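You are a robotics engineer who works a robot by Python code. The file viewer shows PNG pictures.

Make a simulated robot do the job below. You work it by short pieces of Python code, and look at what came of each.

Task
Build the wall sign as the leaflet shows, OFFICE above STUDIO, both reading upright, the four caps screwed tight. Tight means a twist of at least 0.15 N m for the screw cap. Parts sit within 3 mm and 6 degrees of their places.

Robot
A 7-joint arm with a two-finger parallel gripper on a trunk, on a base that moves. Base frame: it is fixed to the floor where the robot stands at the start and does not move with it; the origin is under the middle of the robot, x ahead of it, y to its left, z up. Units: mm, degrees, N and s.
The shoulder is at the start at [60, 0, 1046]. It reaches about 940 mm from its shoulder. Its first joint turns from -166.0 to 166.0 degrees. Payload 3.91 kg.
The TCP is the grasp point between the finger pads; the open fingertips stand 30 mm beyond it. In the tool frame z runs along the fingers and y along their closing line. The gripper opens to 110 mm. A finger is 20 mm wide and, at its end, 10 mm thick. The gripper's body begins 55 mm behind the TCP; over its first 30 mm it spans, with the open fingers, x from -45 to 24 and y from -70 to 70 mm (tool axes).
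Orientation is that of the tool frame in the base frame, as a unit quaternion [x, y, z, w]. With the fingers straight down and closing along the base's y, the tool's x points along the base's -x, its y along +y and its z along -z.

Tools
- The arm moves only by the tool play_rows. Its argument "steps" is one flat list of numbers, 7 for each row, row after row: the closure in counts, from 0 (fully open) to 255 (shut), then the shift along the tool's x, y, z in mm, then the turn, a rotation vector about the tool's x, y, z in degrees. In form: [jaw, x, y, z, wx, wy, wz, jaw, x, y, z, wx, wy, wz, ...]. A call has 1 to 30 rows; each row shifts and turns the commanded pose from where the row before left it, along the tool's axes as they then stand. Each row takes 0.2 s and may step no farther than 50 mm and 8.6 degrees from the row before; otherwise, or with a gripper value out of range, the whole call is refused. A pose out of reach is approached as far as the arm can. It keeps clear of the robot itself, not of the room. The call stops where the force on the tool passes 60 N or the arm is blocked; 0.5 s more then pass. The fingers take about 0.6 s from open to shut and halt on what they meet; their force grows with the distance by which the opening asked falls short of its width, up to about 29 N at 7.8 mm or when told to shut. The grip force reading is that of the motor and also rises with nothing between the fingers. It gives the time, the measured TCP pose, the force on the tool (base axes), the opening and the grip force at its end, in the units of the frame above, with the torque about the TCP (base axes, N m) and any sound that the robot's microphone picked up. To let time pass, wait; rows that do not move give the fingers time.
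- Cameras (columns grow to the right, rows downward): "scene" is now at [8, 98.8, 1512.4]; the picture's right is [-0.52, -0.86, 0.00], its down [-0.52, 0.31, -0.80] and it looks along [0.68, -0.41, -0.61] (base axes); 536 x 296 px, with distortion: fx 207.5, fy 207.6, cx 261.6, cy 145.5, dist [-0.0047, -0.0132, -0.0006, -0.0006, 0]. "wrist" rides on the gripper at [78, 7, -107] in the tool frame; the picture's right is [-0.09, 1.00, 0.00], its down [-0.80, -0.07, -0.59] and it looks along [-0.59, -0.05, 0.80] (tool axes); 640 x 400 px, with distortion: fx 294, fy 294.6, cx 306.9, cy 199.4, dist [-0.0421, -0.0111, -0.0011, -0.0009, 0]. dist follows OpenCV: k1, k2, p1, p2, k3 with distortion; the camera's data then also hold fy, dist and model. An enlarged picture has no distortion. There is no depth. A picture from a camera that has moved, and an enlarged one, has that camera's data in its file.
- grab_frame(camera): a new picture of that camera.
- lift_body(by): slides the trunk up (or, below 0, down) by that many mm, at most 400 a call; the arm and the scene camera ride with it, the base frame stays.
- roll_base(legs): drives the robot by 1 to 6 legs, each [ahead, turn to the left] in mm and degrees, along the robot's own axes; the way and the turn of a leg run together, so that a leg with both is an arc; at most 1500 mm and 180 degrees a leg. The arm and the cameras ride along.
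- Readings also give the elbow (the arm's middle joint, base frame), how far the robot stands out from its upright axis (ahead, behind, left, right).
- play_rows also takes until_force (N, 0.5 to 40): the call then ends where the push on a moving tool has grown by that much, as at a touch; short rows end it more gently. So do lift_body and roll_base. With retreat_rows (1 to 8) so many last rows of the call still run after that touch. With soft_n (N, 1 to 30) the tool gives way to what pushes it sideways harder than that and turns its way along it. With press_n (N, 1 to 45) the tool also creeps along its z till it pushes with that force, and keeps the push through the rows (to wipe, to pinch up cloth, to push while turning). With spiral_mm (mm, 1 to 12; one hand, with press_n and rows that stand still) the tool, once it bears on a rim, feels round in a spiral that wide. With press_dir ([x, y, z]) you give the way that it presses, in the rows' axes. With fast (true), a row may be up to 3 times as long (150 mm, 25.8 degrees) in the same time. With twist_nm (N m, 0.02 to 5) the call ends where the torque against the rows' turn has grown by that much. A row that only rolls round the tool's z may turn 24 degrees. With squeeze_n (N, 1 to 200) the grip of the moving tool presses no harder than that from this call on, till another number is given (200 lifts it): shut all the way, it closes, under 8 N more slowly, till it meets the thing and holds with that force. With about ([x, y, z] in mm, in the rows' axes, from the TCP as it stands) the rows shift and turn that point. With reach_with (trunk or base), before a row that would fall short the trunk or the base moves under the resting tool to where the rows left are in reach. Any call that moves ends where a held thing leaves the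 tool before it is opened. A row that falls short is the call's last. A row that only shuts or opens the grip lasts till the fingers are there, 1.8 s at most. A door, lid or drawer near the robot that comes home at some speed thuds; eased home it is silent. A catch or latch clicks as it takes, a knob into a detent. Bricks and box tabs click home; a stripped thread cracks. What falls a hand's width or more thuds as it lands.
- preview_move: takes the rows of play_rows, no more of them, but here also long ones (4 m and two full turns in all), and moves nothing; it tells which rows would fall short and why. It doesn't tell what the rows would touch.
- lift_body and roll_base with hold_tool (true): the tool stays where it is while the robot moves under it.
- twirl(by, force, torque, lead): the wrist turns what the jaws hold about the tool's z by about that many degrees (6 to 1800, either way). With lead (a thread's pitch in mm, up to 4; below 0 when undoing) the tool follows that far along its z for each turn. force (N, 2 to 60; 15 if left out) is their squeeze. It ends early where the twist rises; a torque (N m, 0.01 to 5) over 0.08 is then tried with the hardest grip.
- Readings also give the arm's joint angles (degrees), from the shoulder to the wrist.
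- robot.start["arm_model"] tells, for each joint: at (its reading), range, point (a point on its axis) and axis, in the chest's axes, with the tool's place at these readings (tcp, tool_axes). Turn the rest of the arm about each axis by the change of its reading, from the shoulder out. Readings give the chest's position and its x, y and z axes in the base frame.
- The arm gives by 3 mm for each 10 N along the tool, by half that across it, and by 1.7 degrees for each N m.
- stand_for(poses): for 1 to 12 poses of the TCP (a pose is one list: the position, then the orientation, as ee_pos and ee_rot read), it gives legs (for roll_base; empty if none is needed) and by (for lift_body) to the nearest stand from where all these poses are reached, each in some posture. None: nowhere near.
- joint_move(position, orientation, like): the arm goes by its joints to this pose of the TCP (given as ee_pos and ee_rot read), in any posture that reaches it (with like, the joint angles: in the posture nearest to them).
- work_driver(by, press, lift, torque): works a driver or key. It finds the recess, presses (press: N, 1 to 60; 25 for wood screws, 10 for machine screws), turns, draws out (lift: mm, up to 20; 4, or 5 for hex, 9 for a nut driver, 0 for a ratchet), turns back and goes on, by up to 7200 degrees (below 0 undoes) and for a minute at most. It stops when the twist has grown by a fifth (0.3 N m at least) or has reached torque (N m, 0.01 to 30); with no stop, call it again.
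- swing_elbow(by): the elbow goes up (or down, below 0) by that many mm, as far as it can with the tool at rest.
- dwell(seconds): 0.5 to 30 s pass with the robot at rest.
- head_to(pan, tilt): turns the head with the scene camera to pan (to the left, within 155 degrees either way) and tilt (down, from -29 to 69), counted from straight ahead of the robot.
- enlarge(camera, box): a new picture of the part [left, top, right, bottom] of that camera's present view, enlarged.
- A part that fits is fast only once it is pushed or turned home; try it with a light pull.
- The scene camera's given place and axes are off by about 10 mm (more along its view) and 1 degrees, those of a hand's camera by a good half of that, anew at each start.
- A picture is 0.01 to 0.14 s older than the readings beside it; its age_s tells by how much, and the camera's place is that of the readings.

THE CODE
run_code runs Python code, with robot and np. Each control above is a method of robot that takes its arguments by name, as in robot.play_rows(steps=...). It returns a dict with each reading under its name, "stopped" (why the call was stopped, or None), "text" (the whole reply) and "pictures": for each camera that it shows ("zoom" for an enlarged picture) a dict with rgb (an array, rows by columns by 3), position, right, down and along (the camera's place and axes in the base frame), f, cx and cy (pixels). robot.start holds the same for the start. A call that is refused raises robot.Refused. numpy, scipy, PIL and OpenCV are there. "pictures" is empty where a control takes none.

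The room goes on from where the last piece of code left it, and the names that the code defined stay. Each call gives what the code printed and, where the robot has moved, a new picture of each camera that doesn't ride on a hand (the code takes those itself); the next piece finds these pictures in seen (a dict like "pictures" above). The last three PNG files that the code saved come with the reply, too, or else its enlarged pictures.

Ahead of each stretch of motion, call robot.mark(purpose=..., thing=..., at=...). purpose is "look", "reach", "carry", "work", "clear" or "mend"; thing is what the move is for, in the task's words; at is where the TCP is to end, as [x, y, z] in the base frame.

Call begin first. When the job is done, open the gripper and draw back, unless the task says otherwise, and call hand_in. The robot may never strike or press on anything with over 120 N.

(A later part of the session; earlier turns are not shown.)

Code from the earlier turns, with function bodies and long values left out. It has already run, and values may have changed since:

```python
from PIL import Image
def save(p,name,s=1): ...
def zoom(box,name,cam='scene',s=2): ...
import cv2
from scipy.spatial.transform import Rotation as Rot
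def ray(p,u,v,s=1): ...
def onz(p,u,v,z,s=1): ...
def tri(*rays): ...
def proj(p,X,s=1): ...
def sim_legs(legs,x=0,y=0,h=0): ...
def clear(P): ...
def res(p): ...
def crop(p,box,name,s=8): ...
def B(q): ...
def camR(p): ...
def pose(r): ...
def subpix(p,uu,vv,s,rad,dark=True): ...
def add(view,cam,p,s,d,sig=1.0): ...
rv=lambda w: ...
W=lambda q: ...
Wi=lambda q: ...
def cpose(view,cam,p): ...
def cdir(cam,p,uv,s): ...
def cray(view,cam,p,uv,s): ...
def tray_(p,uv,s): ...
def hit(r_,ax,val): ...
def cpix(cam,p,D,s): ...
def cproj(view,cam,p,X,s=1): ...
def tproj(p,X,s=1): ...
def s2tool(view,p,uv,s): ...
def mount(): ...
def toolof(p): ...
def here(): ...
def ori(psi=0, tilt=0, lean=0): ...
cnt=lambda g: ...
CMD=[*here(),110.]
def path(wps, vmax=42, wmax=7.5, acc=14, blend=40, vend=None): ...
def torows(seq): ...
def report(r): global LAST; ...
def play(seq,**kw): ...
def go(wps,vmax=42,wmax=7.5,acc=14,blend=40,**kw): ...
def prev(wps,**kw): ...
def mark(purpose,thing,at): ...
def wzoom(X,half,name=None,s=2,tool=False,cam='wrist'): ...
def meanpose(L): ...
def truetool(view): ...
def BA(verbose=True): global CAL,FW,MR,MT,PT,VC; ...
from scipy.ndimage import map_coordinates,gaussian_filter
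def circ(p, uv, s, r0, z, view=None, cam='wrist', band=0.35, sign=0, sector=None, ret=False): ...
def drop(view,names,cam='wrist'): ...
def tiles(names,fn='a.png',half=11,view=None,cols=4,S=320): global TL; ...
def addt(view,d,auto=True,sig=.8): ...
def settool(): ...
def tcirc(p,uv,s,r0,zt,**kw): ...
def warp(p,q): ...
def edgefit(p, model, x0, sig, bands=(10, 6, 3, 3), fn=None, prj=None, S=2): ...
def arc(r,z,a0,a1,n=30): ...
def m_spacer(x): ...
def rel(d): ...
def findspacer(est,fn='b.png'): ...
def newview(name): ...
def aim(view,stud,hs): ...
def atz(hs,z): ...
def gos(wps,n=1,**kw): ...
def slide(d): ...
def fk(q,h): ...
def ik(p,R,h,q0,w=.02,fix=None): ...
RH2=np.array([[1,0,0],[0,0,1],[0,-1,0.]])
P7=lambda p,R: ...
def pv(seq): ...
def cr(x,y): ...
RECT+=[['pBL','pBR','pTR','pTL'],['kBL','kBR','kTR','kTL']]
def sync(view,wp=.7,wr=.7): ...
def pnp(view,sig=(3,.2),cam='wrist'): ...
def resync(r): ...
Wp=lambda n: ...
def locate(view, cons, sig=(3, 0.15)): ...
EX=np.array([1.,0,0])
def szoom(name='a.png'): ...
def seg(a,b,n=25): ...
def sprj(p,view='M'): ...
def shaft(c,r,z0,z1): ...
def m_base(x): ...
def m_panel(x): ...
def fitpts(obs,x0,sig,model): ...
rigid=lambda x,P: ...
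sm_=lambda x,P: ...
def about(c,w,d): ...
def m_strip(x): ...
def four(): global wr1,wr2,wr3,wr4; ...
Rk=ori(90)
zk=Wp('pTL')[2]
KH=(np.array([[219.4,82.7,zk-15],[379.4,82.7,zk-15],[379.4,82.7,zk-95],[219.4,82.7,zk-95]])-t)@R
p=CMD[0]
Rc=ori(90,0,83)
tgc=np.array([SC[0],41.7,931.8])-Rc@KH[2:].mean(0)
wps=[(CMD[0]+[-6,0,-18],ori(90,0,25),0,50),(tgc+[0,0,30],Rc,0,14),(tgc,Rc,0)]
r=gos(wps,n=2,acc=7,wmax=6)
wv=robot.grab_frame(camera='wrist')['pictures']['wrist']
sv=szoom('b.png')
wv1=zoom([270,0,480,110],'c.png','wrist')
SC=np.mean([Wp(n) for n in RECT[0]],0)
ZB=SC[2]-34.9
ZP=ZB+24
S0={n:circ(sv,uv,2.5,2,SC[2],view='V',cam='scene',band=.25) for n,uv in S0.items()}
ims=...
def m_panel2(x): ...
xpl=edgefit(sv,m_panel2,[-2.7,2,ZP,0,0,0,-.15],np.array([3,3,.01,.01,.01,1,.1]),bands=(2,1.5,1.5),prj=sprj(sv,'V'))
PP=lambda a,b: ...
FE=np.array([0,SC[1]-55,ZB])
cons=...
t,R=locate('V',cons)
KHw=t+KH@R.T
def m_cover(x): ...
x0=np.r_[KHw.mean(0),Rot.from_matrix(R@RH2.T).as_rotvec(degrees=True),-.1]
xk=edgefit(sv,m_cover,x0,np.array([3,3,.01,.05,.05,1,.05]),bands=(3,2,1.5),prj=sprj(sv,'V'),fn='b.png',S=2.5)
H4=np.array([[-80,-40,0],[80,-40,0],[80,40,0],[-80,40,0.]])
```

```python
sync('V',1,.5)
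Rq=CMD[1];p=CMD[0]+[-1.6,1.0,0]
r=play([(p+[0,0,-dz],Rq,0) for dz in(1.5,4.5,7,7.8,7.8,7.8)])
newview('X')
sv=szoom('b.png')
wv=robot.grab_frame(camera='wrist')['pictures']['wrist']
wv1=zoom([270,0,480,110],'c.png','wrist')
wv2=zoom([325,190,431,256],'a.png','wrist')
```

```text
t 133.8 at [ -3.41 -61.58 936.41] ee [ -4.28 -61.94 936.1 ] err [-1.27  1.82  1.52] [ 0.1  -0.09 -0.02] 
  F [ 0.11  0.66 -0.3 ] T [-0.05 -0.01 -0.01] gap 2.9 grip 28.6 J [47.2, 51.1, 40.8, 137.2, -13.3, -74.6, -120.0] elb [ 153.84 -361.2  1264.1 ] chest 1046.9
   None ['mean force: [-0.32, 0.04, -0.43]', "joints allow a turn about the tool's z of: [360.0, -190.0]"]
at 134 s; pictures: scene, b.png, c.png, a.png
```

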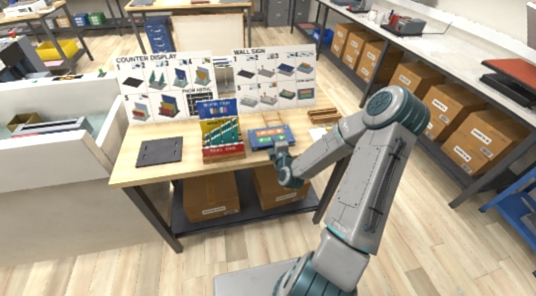

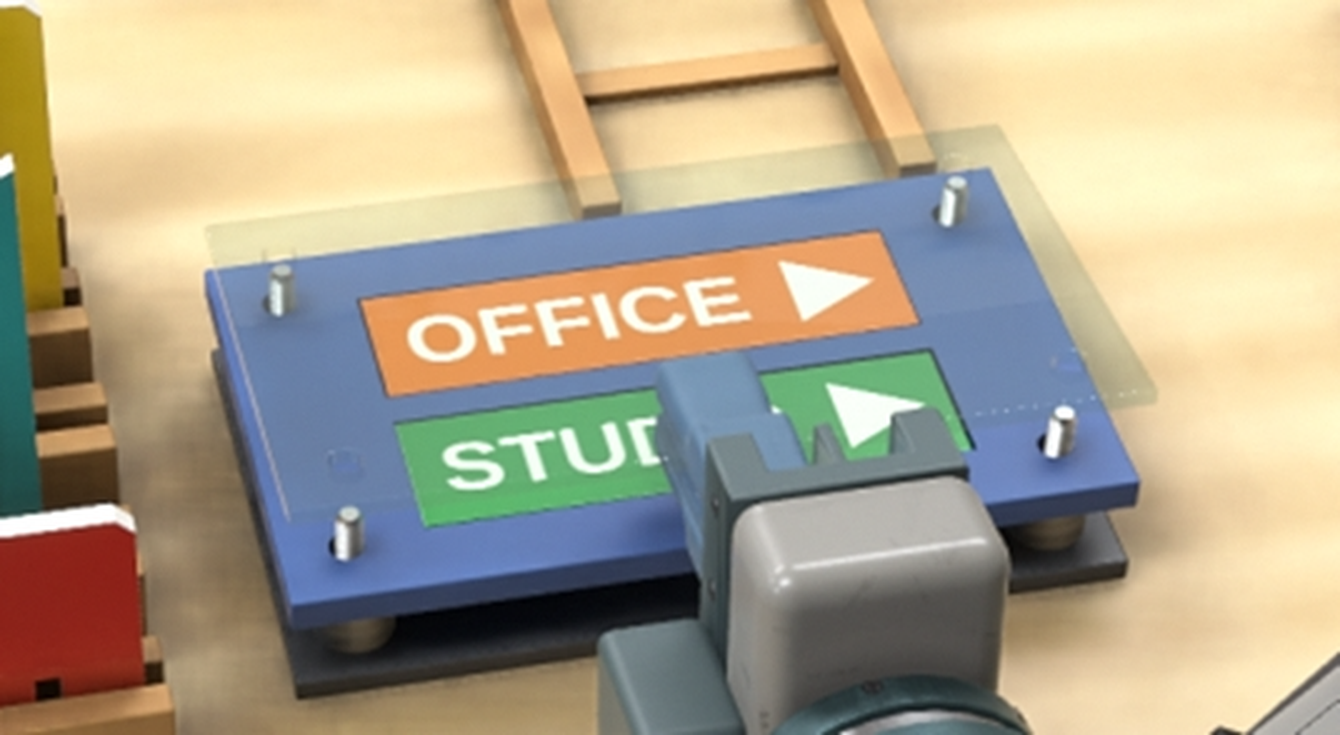

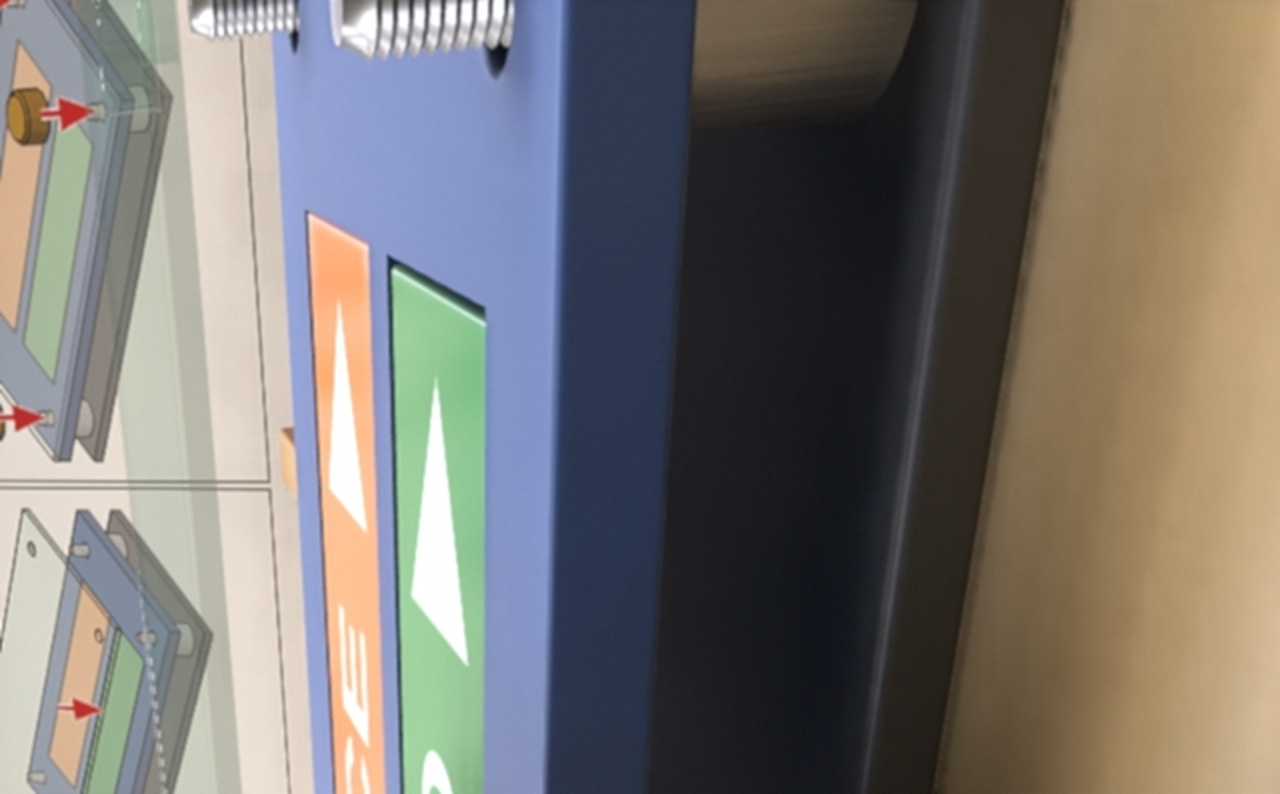

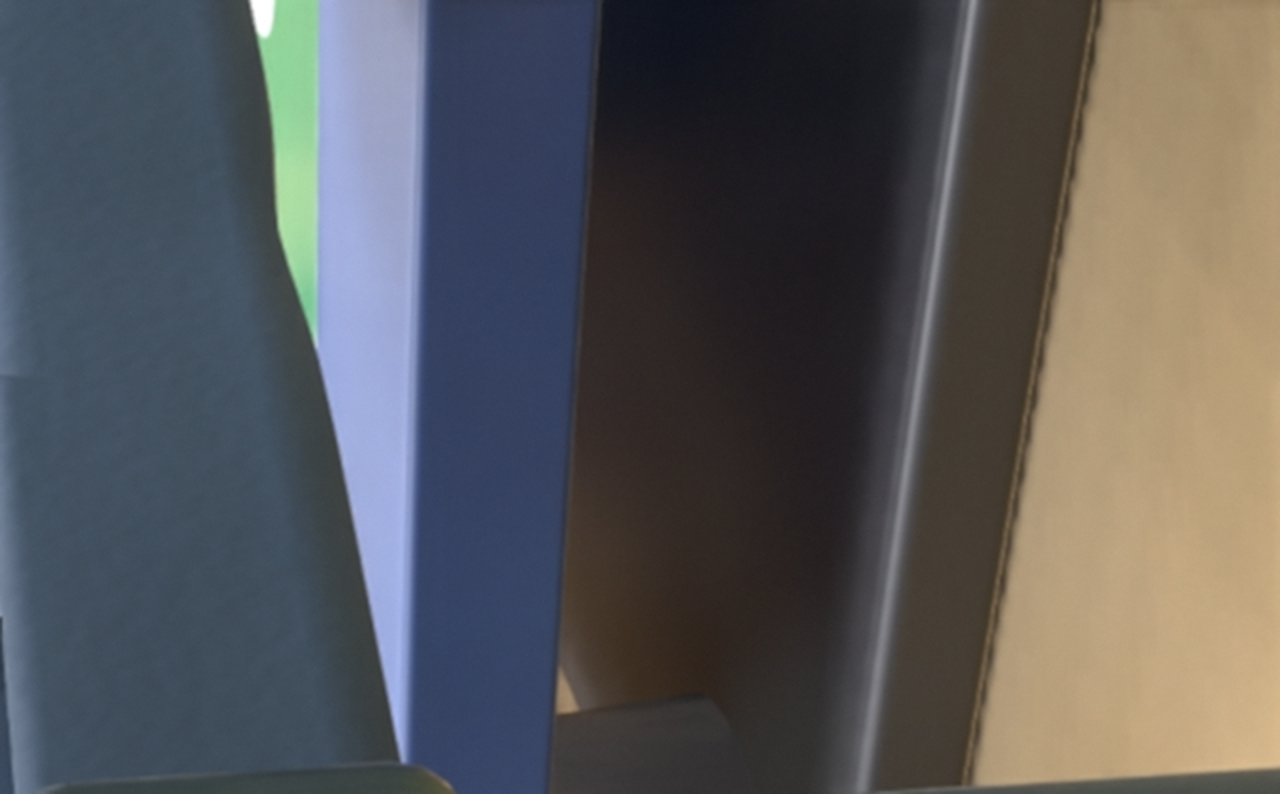

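```python
cons=[(wv1,(980,20),2,FE,EX,0,.25),(wv1,(868,780),2,FE,EX,0,.25),(wv1,(569,20),2,PP(0,-55),EX,0,.2),(wv1,(546,780),2,PP(0,-55),EX,0,.2),(wv2,(410,740),2,PP(0,-55),EX,0,.2),(wv1,(277,100),2,PP(0,54.8),EX,0,.25),(wv1,(313,780),2,PP(0,54.8),EX,0,.25),
(wv1,(335,13),2,Wp('studFR'),None,0,.2),(wv1,(190,10),2,Wp('studBR'),None,0,.25),(wv1,(486,310),2,PP(62.75,-38.2),None,0,.25),(wv1,(387,256),2,PP(62.75,-4.05),None,0,.25),(wv1,(305,210),2,PP(62.75,38.2),None,0,.25)]
t,R=locate('X',cons)
KHw=t+KH@R.T;print('wrist holes-studs\n',KHw-[Wp(n) for n in RECT[0]])
def m_cover(x):
    T=lambda P:P@rv(x[3:6]).T+x[:3];e=x[6]
    L=[(seg([-92,55+e,2],[-20,55+e,2]),0),(seg([5,55+e,2],[58,55+e,2]),0),(seg([80,55+e,2],[92,55+e,2],8),0),(seg([95+e,-50,2],[95+e,50,2],40),0),(seg([-95-e,47,-2],[-95-e,54,-2],6),0),(seg([86,-55-e,-2],[93,-55-e,-2],6),0)]
    return [(T(a),b) for a,b in L]
x0=np.r_[KHw.mean(0),Rot.from_matrix(R@RH2.T).as_rotvec(degrees=True),-.1];print(x0)
xk=edgefit(sv,m_cover,x0,np.array([3,3,.01,.05,.05,1,.05]),bands=(3,2,1.5),prj=sprj(sv,'V'),fn='b.png',S=2.5)
print('scene holes-studs\n',H4@rv(xk[3:6]).T+xk[:3]-[Wp(n) for n in RECT[0]])
```

```text
true [ -2.57 -62.55 933.97] true-cmd [-0.42  0.86 -0.91] [-0.04  0.04 -0.02] sd [0.17 0.66 0.24 0.09 0.08 0.11] 
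  res [-0.6  0.1 -0.3  0.3 -0.8 -0.4  0.6 -0.4  0.1  0.5 -0.9  0.   0.2  1.2  0.1 -0.5  0.8  0.1 -0.1  0.5  0.  -0.3  0.   0.1 -0.5 -0.4  0.2  0. ]
wrist holes-studs
 [[ 0.04  0.62 13.09]
 [-0.23  0.88 13.09]
 [-0.4   0.22  3.3 ]
 [-0.09 -0.01  3.29]]
[ -2.28   2.14 925.96  -7.07   0.    -0.    -0.1 ]
  edgefit [ -2.61   1.95 925.96  -7.08   0.    -0.04  -0.13] mad 0.10
scene holes-studs
 [[-0.36  0.57 13.09]
 [-0.63  0.55 13.11]
 [-0.67 -0.1   3.3 ]
 [-0.35 -0.06  3.27]]
at 134 s; pictures: b.png
```

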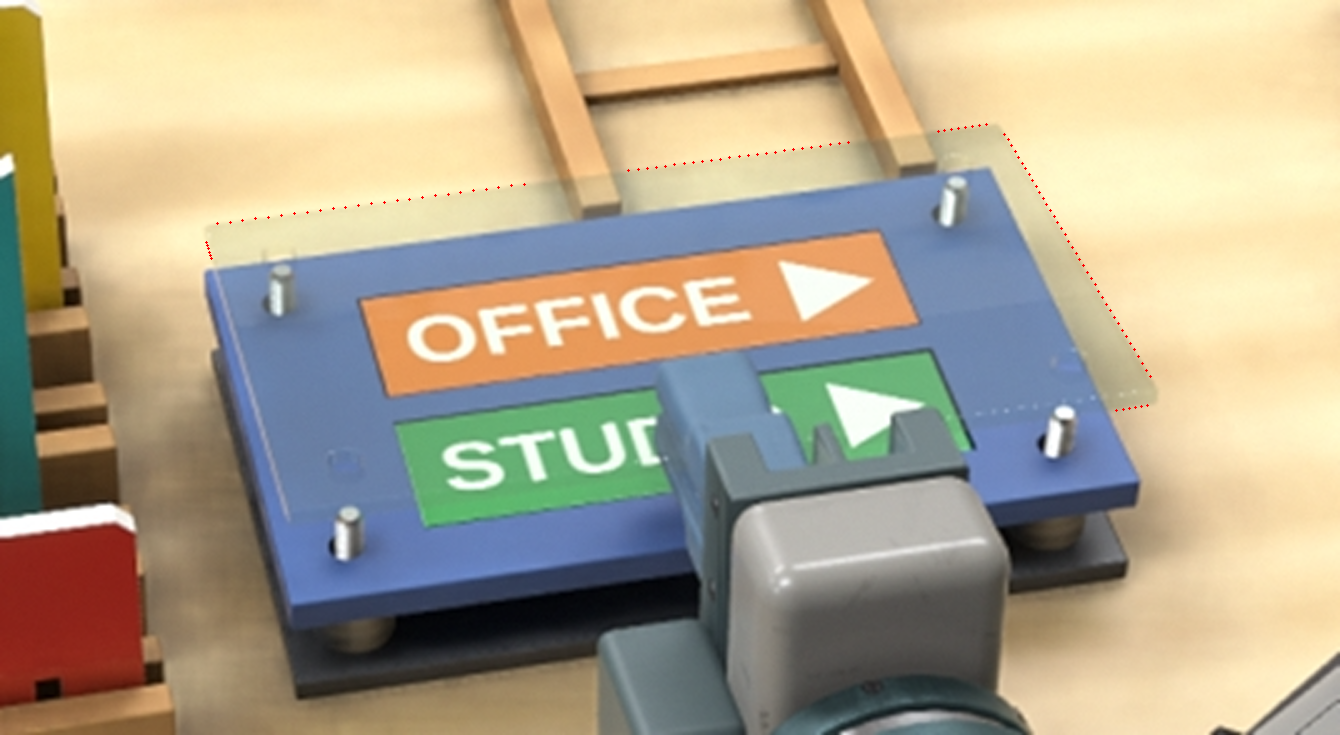

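```python
sync('X',1,0)
p=CMD[0]+[.3,0,0]
r=play([(p+[0,0,-dz],Rq,0) for dz in(.5,1.5,2.8,4.2,5.5,6.2,6.2)],until_force=4)
newview('Y')
sv=szoom('b.png')
wv1=zoom([270,0,480,110],'c.png','wrist')
wv2=zoom([270,130,400,215],'a.png','wrist')
```

```text
t 135.5 at [ -3.03 -61.63 930.63] ee [ -3.53 -62.33 929.2 ] err [-0.77  0.92  2.85] [-0.03  0.04 -0.1 ] 
  F [-0.02  0.73 -0.6 ] T [-0.05 -0.01  0.01] gap 2.9 grip 29.0 J [47.2, 52.5, 40.5, 136.9, -14.0, -75.1, -120.6] elb [ 157.04 -354.66 1255.2 ] chest 1047.3
   None ["joints allow a turn about the tool's z of: [360.0, -180.0]"]
at 135 s; pictures: scene, b.png, c.png, a.png
```

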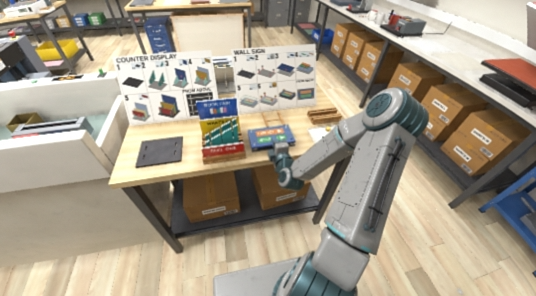

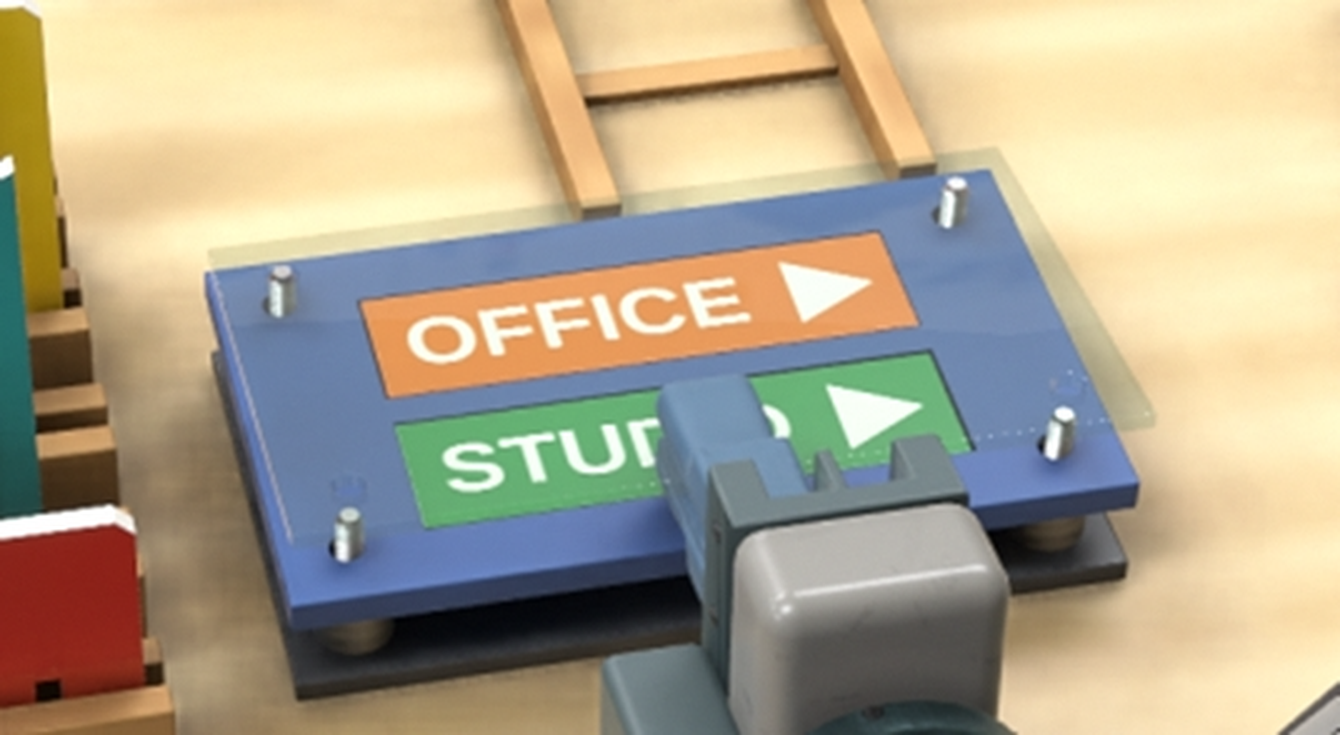

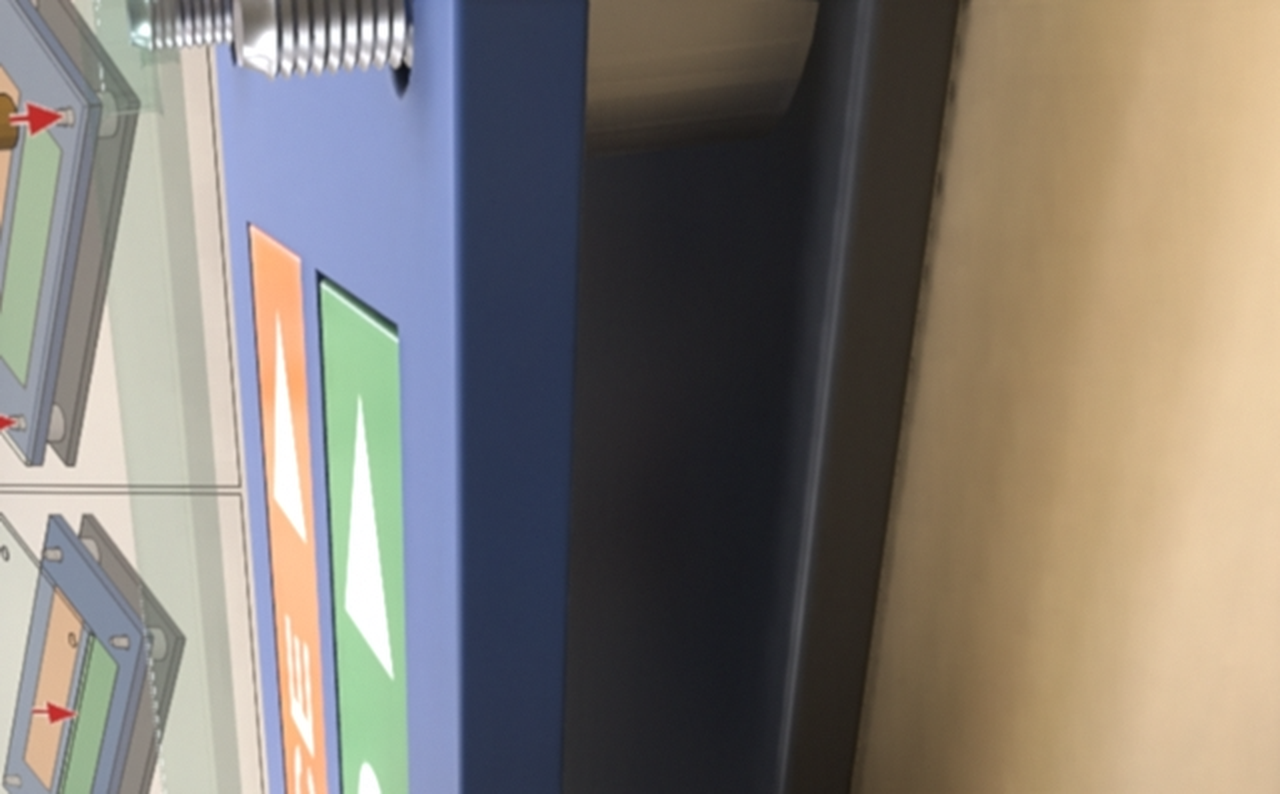

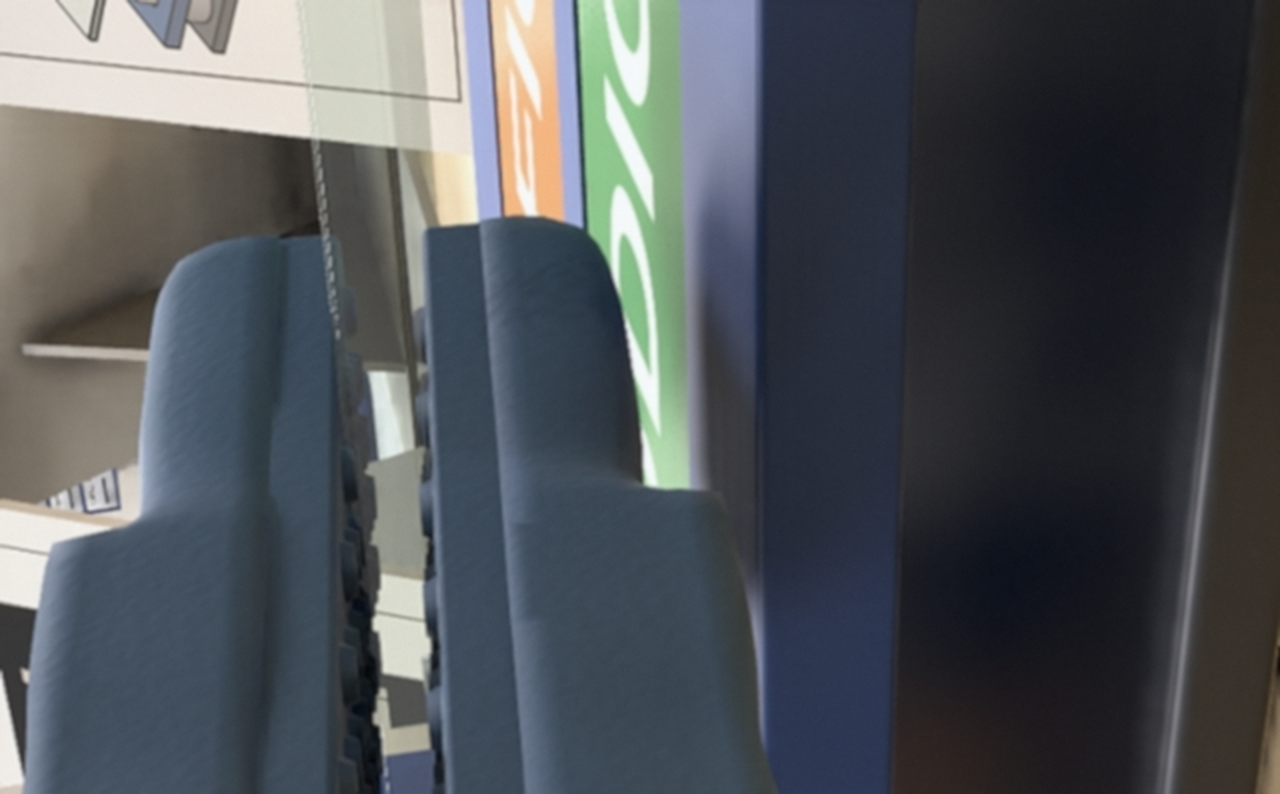

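```python
p=CMD[0].copy()
mark('clear','clear cover',p+[0,-34,0])
r=play([(p,Rq,12.6)])
sv=szoom('a.png')
assert r['finger_gap']>9 and r['wrist_force'][2]<6
r=gos([(p+[0,-34,0],Rq,12.6)],vmax=7,acc=4)
sv=szoom('b.png')
wv1=zoom([270,0,480,110],'c.png','wrist')
```

```text
t 136.0 at [ -2.96 -61.5  930.38] ee [ -3.46 -62.21 929.  ] err [-0.7   1.05  2.6 ] [-0.06  0.04 -0.1 ] 
  F [ 1.23 -0.25 -1.  ] T [-0.03 -0.02  0.02] gap 12.2 grip 0.7 J [47.2, 52.5, 40.5, 136.9, -14.0, -75.1, -120.6] elb [ 157.04 -354.66 1255.2 ] chest 1047.3
   None ['mean force: [-0.09, 0.14, -0.32]', "joints allow a turn about the tool's z of: [360.0, -180.0]"]
t 137.7 at [ -3.23 -95.69 931.51] ee [ -2.17 -94.69 931.5 ] err [-0.97  0.86  3.74] [ 0.07 -0.03 -0.  ] 
  F [ 0.74 -0.71  0.  ] T [-0.03  0.02 -0.01] gap 12.5 grip 0.1 J [49.1, 51.7, 39.9, 142.5, -15.6, -79.2, -121.1] elb [ 159.39 -363.56 1258.  ] chest 1047.2
   None ["joints allow a turn about the tool's z of: [360.0, -180.0]"]
at 138 s; pictures: scene, a.png, b.png, c.png
```

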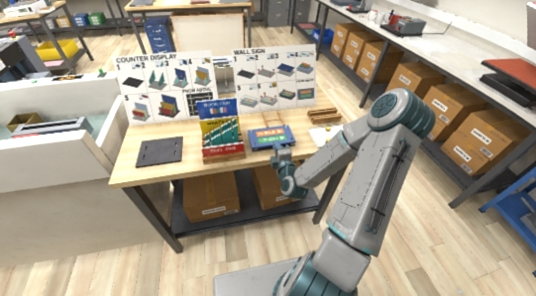

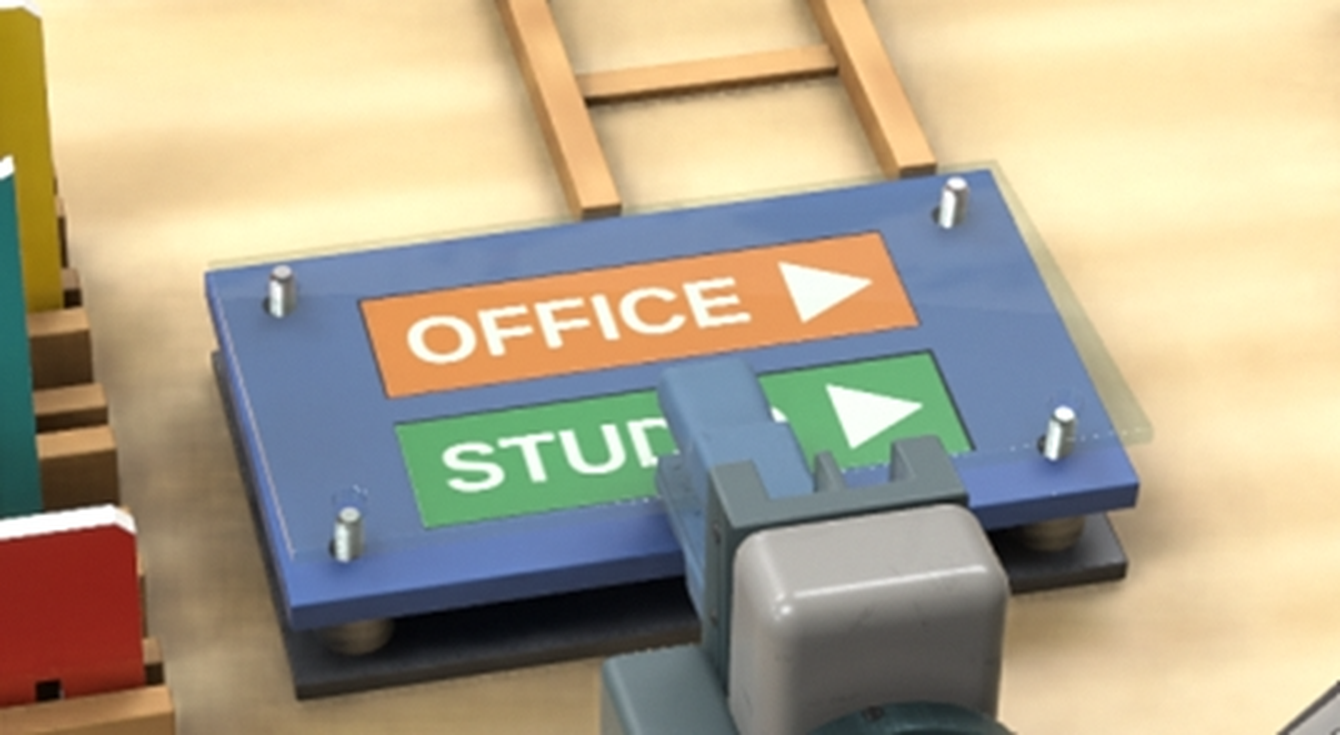

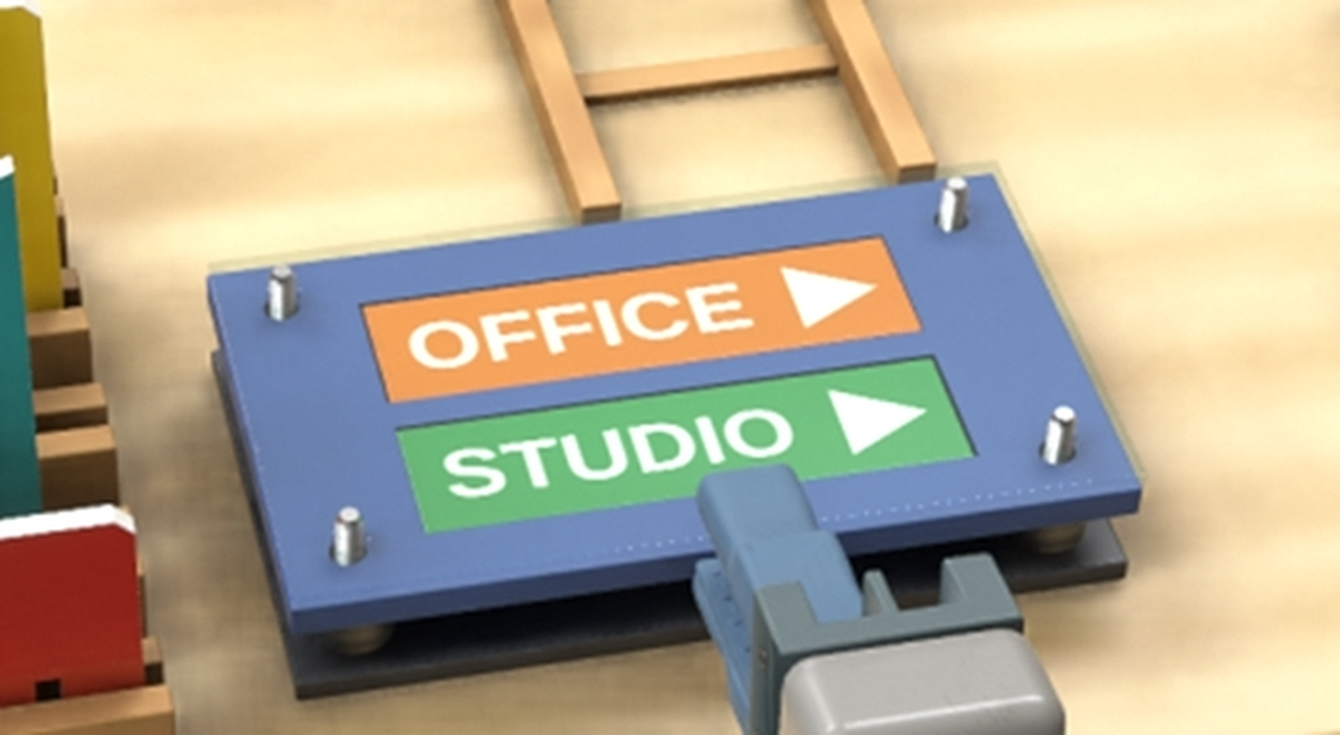

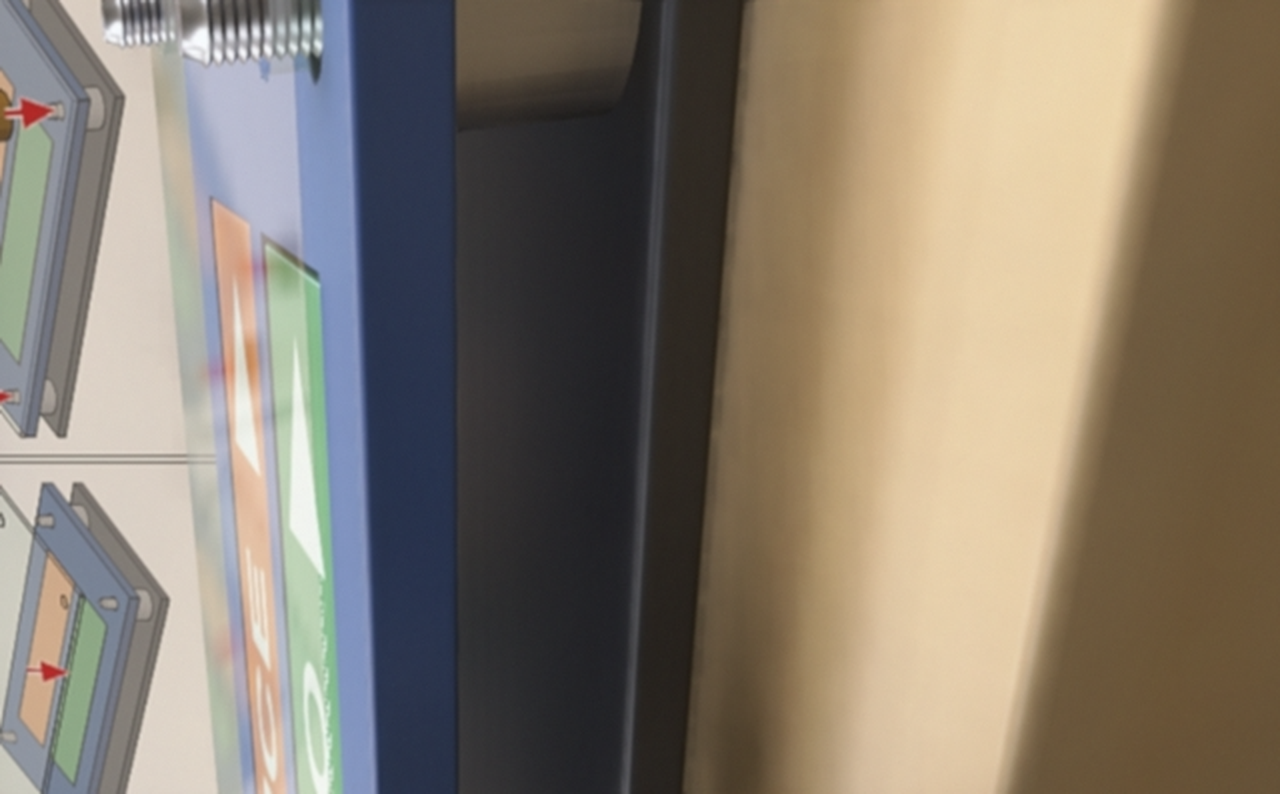

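```python
resync(LAST)
p=CMD[0].copy()
wps=[(p+[0,0,45],CMD[1],16,30),(np.array([60,-120,1040]),ori(75),32)]
prev(wps)
C4=Wp('cap4b');GC_=np.array([0,0,22.5])
mark('reach','screw cap',C4+[0,0,22.5])
r=gos(wps,acc=10)
assert not r['stopped']
r=robot.roll_base(legs=[[110,0]]);resync(r)
Rg=ori(10)
r=gos([(C4+[-10,0,85],Rg,32,30),(C4+[0,0,46],Rg,32)],acc=10)
wc_=wzoom([[0,0,50]],40,'a.png',tool=True)
```

```text
t 137.7 at [ -3.23 -95.69 931.51] ee [ -2.17 -94.69 931.5 ] err [-0.53 -0.5   0.01] [ 0.05 -0.07  0.01] 
  F [ 0.74 -0.71  0.  ] T [-0.03  0.02 -0.01] gap 12.5 grip 0.1 J [49.1, 51.7, 39.9, 142.5, -15.6, -79.2, -121.1] elb [ 159.39 -363.56 1258.  ] chest 1047.2
   None ["joints allow a turn about the tool's z of: [360.0, -180.0]"]
15 rows every row is in reach
t 141.5 at [  58.82 -120.44 1038.26] ee [  59.62 -120.31 1039.7 ] err [-1.18 -0.44 -1.74] [-0.06 -0.16  0.22] 
  F [-0.38  0.2  -0.6 ] T [-0.03 -0.01  0.  ] gap 32.3 grip 0.0 J [10.1, 19.5, -4.9, 101.6, 1.7, 58.9, -91.5] elb [ -31.72 -429.95 1392.7 ] chest 1046.7
   None ["joints allow a turn about the tool's z of: [310.0, -90.0]"]
t 142.9 at [  61.9   -13.43 1038.72] ee [  61.42  -13.88 1039.1 ] err [ 0.24  0.23 -0.19] [0.04 0.03 0.05] 
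  F [-0.23 -0.28 -0.2 ] T [-0.02  0.02  0.01] gap 32.3 grip 0.0 J [10.0, 19.4, -4.9, 101.7, 1.7, 58.9, -91.4] elb [ -27.13 -320.36 1389.3 ] chest 1045.9
t 146.0 at [246.71 -59.27 942.35] ee [246.64 -60.31 942.3 ] err [0.69 0.91 0.91] [-0.18 -0.06  0.13] 
  F [0.67 0.21 0.  ] T [ 0.01  0.   -0.01] gap 32.3 grip 0.1 J [21.6, 33.0, -18.7, 99.6, 13.0, 49.7, -57.0] elb [  38.15 -263.53 1344.9 ] chest 1045.9
   None ["joints allow a turn about the tool's z of: [270.0, -170.0]"]
at 146 s; pictures: scene, a.png
```

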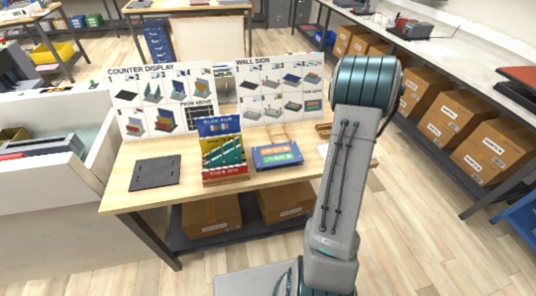

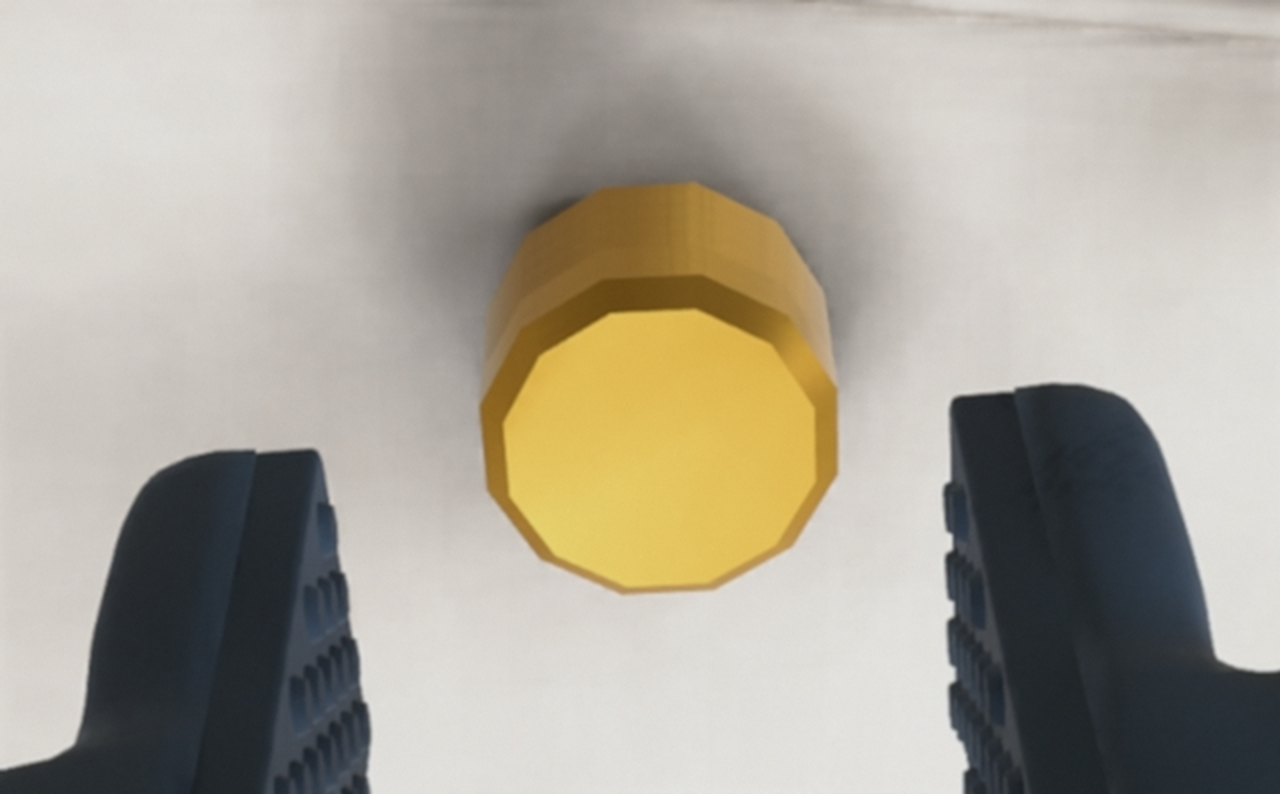

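```python
def poly(r,z,ph,keep):
    L=[]
    for k in range(12):
        m=(k*30+180)%360-180
        if keep(m):
            a,b=np.radians([m+ph-15,m+ph+15]);A=np.array([r*np.cos(a),r*np.sin(a),z]);B_=np.array([r*np.cos(b),r*np.sin(b),z]);L.append(seg(A+.15*(B_-A),A+.85*(B_-A),6))
    return L
def m_cap(x,held=False):
    R=rv([x[7],x[3],0]);T=lambda P:P@R.T+x[:3]
    L=poly(x[5],0,x[4],lambda m:abs(m)<=90)+poly(11,x[6],x[4],lambda m:abs(m)<=60)+poly(11,1.5,x[4],lambda m:abs(m)>=(120 if held else 90))
    return [(T(a),0) for a in L]
def findcap(c,fn='a.png',held=False,free=False,ph0=None):
    p=wzoom([np.array(c)+[0,0,4]],40,None,tool=True);rgb=p['rgb'].astype(float)
    x0=np.array([*c,0,0,9.5,CAPH,0],float)
    if not held:
        m=((rgb[...,0]-rgb[...,2])/(rgb.sum(2)+1)>.1).astype(np.uint8);n,lab,st,ce=cv2.connectedComponentsWithStats(m)
        uv=tproj(p,np.array(c)+[0,0,7.5])[0];i=1+np.argmin(np.linalg.norm(ce[1:]-uv,axis=1)+1e4*(st[1:,4]<8000))
        x0[:3]=hit(tray_(p,ce[i],1),2,c[2]+7.3)-[0,0,7.3]
    g=gaussian_filter(rgb,(1,1,0));G=np.sqrt((np.gradient(g,axis=0)**2+np.gradient(g,axis=1)**2).sum(2));best=None
    sig=np.array([5,5,3,3 if held else .1,20,.3 if free else .01,2 if free else .01,.1])
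    import io,contextlib
    for ph in([-10,0,10] if ph0 is None else [ph0]):
        x0[4]=ph
        with contextlib.redirect_stdout(io.StringIO()): x=edgefit(p,lambda x:m_cap(x,held),x0.copy(),sig,bands=(5,4,3,2))
        q=tproj(p,np.vstack([a for a,b in m_cap(x,held)]));sc=np.sqrt(map_coordinates(G,[q[:,1],q[:,0]],order=1)).mean()
        if best is None or sc>best[0]: best=(sc,x)
    x=edgefit(p,lambda x:m_cap(x,held),best[1],sig,bands=(2,),fn=fn,S=1.5);x[4]=(x[4]+15)%30-15;return x
CAPH=14
x=findcap([0,0,46.5],free=True)
```

```text
edgefit [-1.13  0.87 46.26 -0.01  2.09  9.52 14.36 -0.03] mad 0.01
at 146 s; pictures: a.png
```

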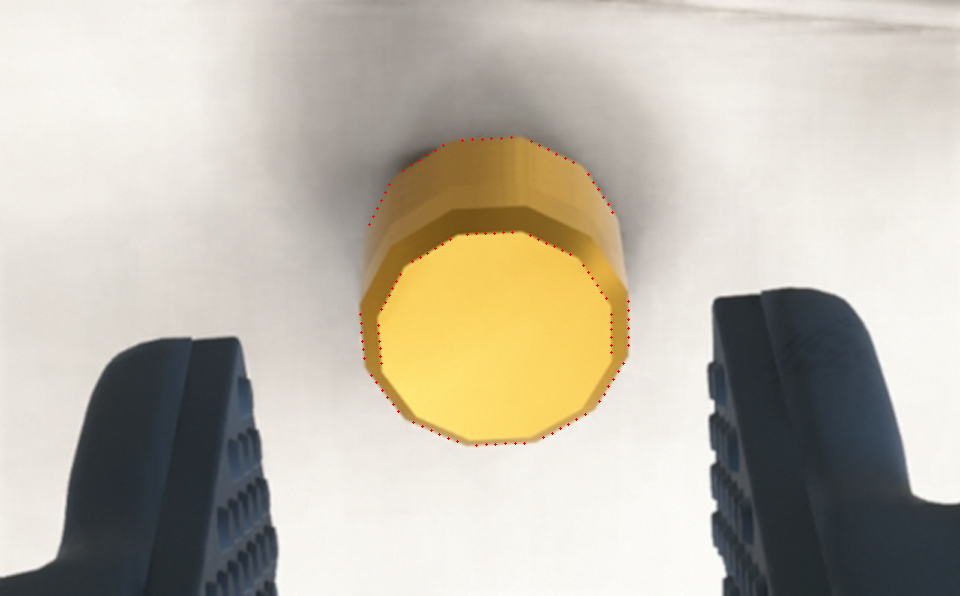

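```python
CAPH=14.36
def capdown(x):
    p=rel([x[0],x[1],x[2]-22.0]);R=CMD[1]@rv([0,0,x[4]])
    gos([(p+[0,0,12],R,30,4),(p,R,30)],acc=7)
    return findcap([0,0,22.3],ph0=0)
x=capdown(x)
```

```text
t 147.3 at [245.83 -58.42 917.37] ee [246.4  -59.55 917.  ] err [0.87 0.81 0.19] [-0.32 -0.08  0.36] 
  F [-0.33  0.73 -0.5 ] T [ 0.02 -0.02  0.  ] gap 29.0 grip 0.2 J [21.7, 35.4, -18.4, 100.2, 14.2, 46.9, -55.8] elb [  42.16 -253.17 1335.7 ] chest 1045.9
   None ["joints allow a turn about the tool's z of: [260.0, -170.0]"]
  edgefit [ 0.56  0.22 21.14 -0.04  0.05  9.51 14.36 -0.04] mad 0.17
at 147 s; pictures: scene, a.png
```

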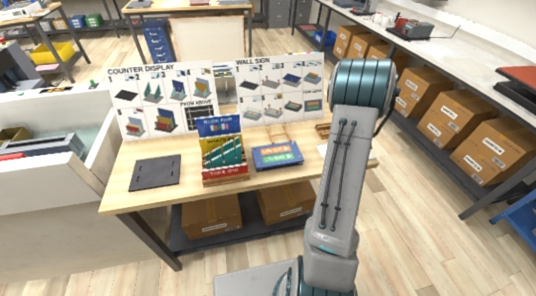

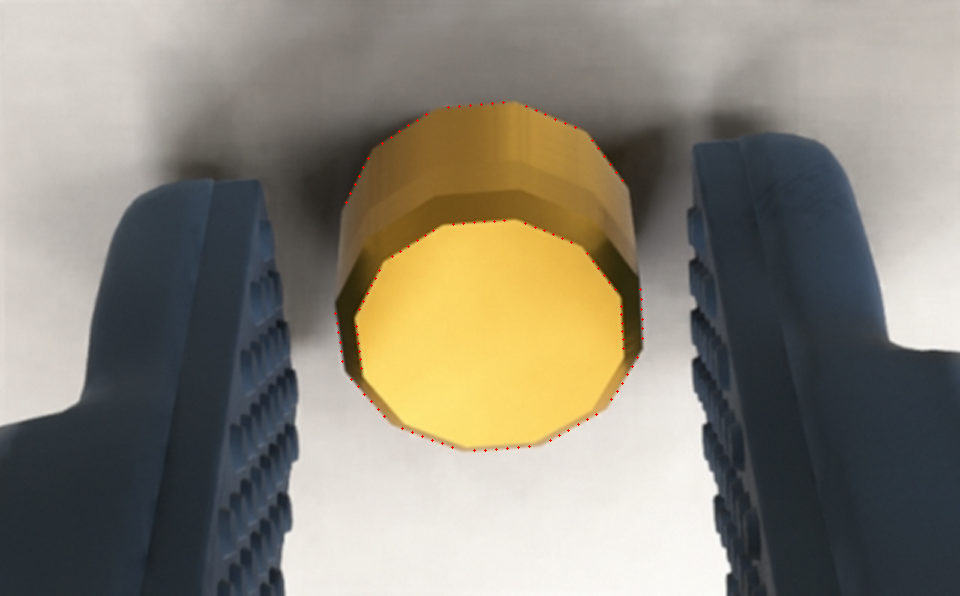

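```python
def capcarry(stud,psi,view,x,h=25):
    p,R=CMD[0].copy(),CMD[1]
    r=play([(p,R,0)],squeeze_n=20);assert 17<r['finger_gap']<24
    Rn=ori(psi);hov=Wp(stud)+[0,0,CAPH+h]-Rn@[x[0],0,x[2]]
    mark('carry','screw cap',hov-[0,0,h+3])
    gos([(p+[0,0,64],R,0,40),(hov+[0,0,10],Rn,0,10),(hov,Rn,0)],acc=11)
    newview(view)
    return findcap([x[0],0,x[2]],held=True,ph0=0)
hc=capcarry('studBR',60,'Z1',x)
wz=robot.grab_frame(camera='wrist')['pictures']['wrist'];save(wz,'b.png',2)
tiles(RECT[0],'c.png',view='Z1')
```

```text
t 148.6 at [245.45 -58.83 918.23] ee [245.53 -59.09 918.5 ] err [0.49 0.39 1.05] [-0.12 -0.06 -0.04] 
  F [-0.38  0.2   0.3 ] T [-0.02  0.   -0.01] gap 20.6 grip 17.1 J [21.7, 35.2, -18.4, 100.3, 14.3, 46.8, -55.5] elb [  44.87 -254.84 1335.8 ] chest 1045.9
   None ['mean force: [0.25, 0.23, 0.4]', "joints allow a turn about the tool's z of: [260.0, -170.0]"]
t 151.3 at [ 79.01  43.99 978.1 ] ee [ 77.66  42.37 980.2 ] err [ 1.41  2.02 -0.12] [-0.11 -0.01  0.34] 
  F [ 0.18 -0.26  0.  ] T [-0.01 -0.03  0.02] gap 20.6 grip 17.4 J [9.6, 31.6, -6.2, 93.0, 3.7, 55.7, -78.2] elb [ -14.55 -252.68 1348.7 ] chest 1045.8
   None ["joints allow a turn about the tool's z of: [290.0, -140.0]"]
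  edgefit [ 0.83 -0.01 21.36  0.03 -0.01  9.5  14.36  0.03] mad 0.17
at 151 s; pictures: scene, a.png, b.png, c.png
```

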